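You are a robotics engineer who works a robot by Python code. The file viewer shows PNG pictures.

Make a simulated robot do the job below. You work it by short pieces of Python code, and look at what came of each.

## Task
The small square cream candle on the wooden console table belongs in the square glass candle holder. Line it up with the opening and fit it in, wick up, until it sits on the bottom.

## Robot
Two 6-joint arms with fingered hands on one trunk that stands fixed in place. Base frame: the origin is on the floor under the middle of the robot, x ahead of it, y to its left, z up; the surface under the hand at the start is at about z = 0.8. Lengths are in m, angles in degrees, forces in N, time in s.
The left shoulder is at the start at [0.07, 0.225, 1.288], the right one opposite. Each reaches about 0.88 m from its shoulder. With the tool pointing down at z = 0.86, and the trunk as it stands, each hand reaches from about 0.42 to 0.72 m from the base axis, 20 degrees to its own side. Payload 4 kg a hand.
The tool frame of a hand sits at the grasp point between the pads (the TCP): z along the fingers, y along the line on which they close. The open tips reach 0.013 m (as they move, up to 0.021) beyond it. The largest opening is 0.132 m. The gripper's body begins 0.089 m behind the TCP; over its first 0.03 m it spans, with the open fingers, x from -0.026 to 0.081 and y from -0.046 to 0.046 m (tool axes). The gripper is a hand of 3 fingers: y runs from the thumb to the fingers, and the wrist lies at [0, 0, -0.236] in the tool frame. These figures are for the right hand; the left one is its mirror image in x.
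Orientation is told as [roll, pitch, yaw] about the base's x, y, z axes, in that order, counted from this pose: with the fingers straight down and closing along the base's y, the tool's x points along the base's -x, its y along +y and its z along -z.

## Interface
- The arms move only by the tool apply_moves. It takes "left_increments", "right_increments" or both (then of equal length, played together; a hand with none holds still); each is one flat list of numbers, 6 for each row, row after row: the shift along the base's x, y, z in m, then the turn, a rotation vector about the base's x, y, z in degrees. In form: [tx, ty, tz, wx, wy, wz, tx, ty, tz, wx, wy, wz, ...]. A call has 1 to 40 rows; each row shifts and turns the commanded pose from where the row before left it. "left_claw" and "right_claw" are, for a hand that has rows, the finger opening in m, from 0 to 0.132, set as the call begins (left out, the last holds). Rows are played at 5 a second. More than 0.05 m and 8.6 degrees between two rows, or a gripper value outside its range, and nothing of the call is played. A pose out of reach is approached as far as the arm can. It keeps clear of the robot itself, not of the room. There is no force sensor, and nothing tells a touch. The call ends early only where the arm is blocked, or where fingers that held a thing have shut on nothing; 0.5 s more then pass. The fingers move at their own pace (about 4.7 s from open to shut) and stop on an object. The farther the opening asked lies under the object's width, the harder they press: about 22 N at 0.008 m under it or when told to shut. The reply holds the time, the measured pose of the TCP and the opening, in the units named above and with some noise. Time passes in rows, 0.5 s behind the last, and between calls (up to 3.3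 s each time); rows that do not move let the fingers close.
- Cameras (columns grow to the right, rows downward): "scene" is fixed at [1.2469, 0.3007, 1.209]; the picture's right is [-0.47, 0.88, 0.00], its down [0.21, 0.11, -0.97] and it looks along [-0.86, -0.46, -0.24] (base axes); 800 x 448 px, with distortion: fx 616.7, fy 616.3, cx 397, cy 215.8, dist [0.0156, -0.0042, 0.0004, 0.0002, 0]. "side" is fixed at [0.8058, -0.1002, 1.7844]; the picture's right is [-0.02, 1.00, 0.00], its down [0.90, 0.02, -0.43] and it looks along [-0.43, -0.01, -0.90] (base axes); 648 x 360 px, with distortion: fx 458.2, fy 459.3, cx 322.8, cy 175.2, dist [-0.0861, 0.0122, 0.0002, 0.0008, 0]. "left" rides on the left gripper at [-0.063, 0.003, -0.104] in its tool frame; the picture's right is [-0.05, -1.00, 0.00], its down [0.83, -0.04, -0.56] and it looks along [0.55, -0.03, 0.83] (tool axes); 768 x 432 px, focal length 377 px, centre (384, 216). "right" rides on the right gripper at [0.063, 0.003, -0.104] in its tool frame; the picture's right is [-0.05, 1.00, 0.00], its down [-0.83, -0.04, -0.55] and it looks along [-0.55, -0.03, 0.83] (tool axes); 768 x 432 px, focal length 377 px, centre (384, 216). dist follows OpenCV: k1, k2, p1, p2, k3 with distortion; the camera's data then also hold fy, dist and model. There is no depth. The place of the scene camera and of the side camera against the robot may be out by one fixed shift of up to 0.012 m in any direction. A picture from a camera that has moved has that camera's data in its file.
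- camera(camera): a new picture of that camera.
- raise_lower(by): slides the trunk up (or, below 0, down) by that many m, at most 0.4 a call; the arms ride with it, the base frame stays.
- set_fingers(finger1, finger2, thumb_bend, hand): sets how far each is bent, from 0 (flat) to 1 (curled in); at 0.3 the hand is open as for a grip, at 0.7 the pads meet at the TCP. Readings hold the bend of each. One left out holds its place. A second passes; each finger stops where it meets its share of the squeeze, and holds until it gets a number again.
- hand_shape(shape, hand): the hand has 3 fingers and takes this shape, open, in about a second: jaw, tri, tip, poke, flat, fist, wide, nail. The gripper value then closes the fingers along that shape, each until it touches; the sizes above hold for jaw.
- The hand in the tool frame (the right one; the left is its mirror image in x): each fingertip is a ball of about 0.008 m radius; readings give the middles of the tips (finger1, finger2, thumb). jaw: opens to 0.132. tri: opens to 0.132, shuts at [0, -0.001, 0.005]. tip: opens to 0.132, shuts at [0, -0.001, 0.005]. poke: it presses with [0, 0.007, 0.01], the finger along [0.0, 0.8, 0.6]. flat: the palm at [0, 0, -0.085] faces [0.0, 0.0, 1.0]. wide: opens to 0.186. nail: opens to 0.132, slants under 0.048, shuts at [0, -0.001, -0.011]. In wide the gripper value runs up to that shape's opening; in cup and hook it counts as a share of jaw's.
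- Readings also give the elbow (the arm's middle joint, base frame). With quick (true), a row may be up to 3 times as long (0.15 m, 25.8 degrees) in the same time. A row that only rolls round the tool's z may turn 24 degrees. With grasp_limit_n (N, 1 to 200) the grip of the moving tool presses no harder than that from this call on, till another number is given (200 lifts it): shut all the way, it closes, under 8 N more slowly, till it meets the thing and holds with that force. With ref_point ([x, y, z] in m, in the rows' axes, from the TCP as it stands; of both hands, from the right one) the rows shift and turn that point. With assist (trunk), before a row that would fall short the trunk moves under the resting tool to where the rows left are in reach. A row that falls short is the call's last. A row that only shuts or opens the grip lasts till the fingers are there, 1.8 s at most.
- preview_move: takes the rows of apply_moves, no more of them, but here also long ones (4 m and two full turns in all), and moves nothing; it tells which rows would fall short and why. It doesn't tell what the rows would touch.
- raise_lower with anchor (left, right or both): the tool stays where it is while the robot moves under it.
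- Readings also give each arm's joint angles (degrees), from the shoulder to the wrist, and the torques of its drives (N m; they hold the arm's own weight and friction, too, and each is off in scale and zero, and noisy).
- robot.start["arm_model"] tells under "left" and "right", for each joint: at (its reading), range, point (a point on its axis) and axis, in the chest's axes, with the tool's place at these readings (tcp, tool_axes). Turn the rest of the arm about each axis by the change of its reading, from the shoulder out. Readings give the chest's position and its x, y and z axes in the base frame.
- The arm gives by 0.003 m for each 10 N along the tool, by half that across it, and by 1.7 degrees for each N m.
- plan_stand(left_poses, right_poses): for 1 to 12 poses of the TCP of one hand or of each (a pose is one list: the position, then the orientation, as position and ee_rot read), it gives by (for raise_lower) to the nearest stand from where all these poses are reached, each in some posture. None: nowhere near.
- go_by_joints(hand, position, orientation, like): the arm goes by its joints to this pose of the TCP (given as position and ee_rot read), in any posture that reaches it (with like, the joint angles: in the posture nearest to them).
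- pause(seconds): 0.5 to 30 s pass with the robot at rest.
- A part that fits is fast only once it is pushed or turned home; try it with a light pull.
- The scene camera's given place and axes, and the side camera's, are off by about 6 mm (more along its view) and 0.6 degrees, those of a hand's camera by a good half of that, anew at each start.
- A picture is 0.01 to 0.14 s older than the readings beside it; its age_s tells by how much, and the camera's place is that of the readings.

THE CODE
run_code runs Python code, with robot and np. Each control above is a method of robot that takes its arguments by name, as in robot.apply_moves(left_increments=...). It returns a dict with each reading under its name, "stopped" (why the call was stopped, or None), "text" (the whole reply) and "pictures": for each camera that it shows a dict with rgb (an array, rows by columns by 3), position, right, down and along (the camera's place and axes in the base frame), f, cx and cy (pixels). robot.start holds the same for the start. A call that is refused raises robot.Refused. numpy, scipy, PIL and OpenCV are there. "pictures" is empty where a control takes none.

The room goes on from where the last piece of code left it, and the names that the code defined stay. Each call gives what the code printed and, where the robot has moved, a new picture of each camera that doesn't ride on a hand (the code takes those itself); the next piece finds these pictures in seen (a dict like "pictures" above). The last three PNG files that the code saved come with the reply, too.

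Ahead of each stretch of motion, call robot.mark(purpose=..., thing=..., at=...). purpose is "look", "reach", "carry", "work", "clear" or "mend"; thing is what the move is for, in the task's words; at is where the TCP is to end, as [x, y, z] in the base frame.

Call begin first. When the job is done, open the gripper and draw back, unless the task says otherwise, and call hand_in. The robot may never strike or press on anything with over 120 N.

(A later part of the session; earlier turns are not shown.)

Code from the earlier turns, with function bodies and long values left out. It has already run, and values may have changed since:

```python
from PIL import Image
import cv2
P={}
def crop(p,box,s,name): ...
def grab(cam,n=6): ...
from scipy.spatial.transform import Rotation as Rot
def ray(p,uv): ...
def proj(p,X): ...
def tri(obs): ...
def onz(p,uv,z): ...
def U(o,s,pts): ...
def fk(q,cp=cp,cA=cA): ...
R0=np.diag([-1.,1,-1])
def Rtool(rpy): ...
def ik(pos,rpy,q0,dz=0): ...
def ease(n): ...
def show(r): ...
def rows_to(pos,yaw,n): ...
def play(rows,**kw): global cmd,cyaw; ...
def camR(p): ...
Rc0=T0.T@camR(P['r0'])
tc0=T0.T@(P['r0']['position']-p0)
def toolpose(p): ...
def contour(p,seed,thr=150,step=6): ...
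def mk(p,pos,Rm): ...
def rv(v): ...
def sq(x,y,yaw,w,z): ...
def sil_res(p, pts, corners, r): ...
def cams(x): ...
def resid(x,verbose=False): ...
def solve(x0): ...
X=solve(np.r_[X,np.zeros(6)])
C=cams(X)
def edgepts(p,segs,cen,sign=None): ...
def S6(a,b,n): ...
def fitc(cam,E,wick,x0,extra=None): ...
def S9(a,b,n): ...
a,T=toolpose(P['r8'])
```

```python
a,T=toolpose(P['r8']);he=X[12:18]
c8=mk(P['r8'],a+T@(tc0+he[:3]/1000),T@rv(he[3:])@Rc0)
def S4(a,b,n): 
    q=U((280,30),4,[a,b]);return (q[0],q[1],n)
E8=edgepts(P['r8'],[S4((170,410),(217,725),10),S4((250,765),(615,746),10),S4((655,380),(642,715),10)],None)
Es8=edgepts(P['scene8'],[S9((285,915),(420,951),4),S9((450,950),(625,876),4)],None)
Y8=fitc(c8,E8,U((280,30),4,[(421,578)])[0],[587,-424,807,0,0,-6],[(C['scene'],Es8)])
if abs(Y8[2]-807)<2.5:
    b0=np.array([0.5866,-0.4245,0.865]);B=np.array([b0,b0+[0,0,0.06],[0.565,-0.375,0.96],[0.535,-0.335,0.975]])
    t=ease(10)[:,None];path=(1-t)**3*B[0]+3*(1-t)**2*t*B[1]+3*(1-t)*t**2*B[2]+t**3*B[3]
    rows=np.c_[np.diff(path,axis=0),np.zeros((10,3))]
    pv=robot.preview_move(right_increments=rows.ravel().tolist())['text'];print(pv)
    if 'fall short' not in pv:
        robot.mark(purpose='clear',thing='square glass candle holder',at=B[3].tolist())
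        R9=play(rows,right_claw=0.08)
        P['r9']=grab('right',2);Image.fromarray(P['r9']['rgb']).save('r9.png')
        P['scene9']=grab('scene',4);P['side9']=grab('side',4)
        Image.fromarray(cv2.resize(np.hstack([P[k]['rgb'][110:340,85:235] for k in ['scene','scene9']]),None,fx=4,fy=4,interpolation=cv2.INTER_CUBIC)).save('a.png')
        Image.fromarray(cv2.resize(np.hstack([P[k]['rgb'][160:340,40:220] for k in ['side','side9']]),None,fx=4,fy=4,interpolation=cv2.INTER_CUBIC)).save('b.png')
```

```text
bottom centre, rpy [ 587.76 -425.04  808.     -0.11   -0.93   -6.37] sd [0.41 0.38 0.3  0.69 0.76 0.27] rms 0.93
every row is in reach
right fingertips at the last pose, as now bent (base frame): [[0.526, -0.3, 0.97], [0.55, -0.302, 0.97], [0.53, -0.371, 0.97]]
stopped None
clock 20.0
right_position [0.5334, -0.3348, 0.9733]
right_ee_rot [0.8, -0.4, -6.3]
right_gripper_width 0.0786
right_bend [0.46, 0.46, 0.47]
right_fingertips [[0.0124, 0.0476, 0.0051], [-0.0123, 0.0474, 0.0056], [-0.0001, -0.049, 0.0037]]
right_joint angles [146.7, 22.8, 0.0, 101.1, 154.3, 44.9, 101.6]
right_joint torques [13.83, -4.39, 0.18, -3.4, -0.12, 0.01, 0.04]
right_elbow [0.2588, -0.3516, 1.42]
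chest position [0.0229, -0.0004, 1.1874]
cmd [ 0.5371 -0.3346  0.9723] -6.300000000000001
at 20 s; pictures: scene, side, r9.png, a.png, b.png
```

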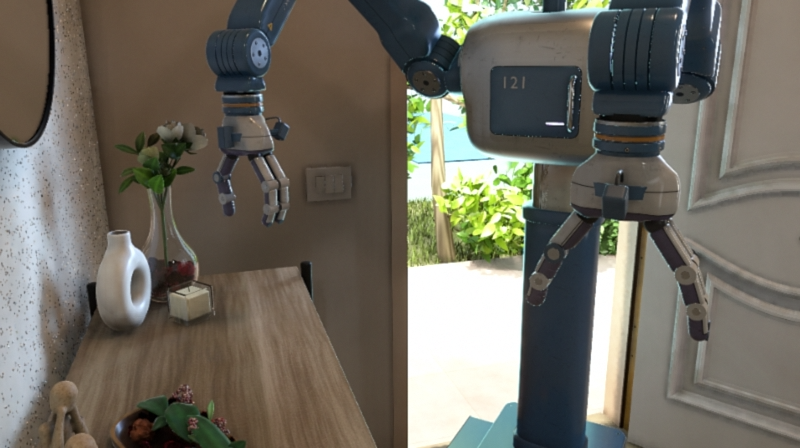

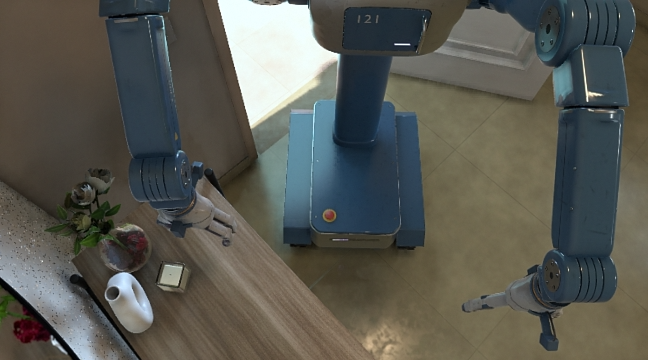

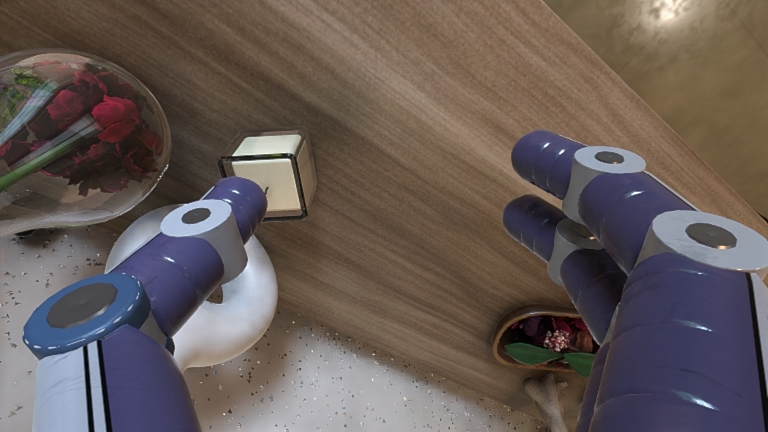

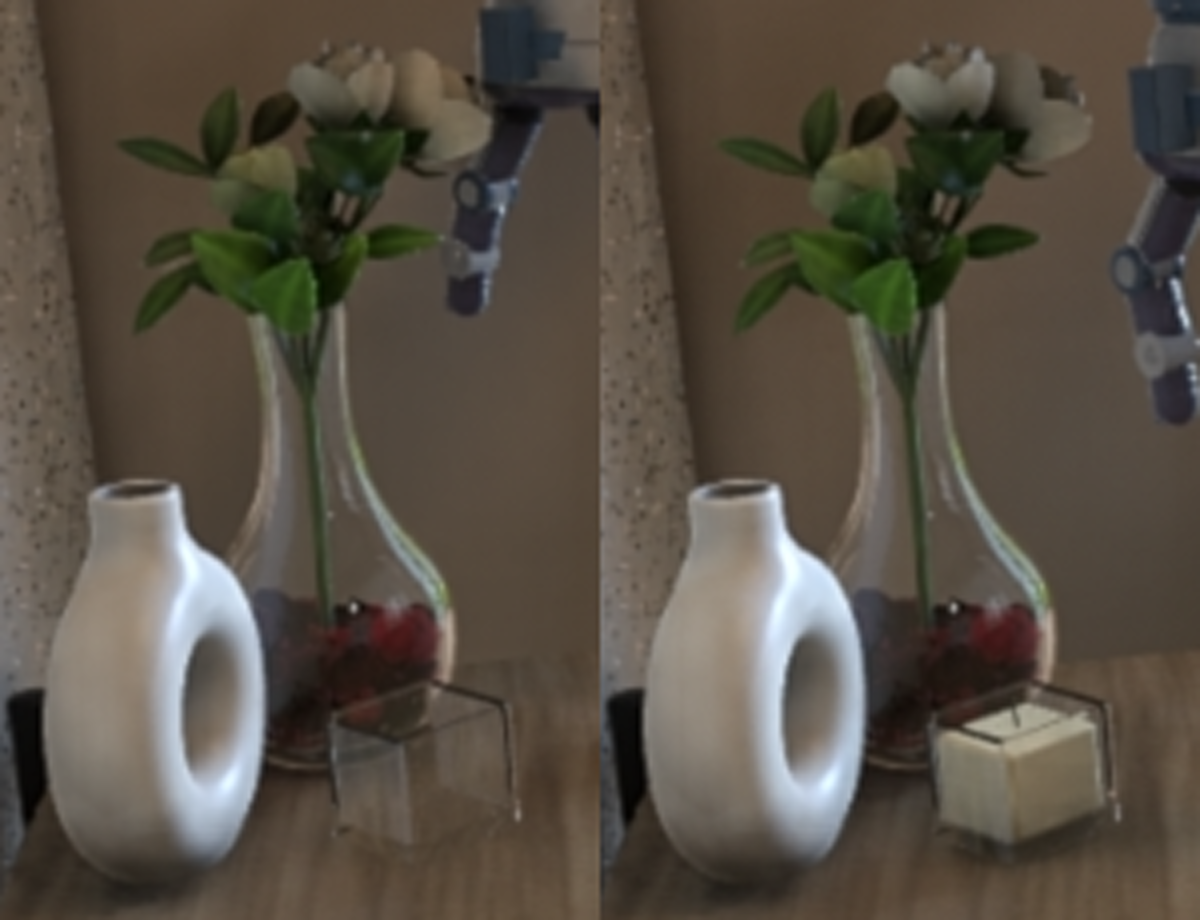

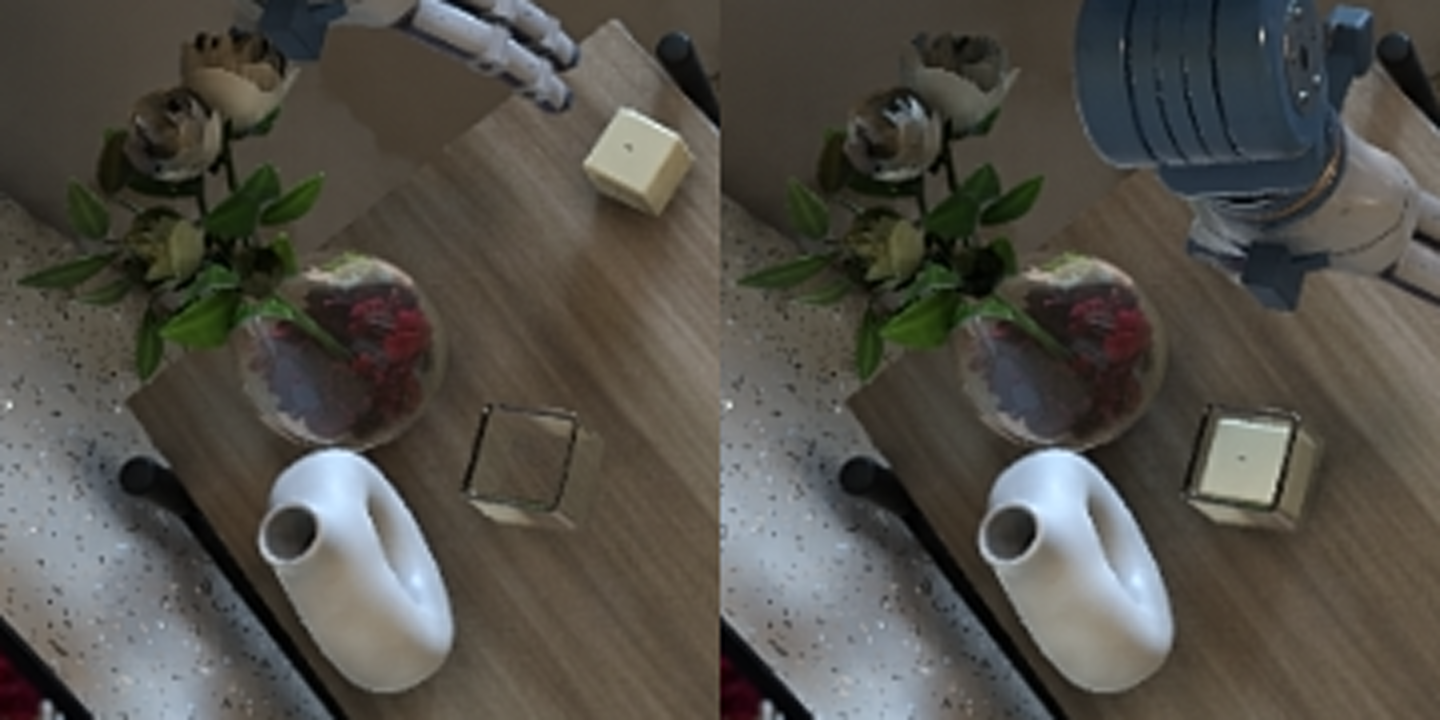

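Request:
hand_in()

```text
Handed in.
```

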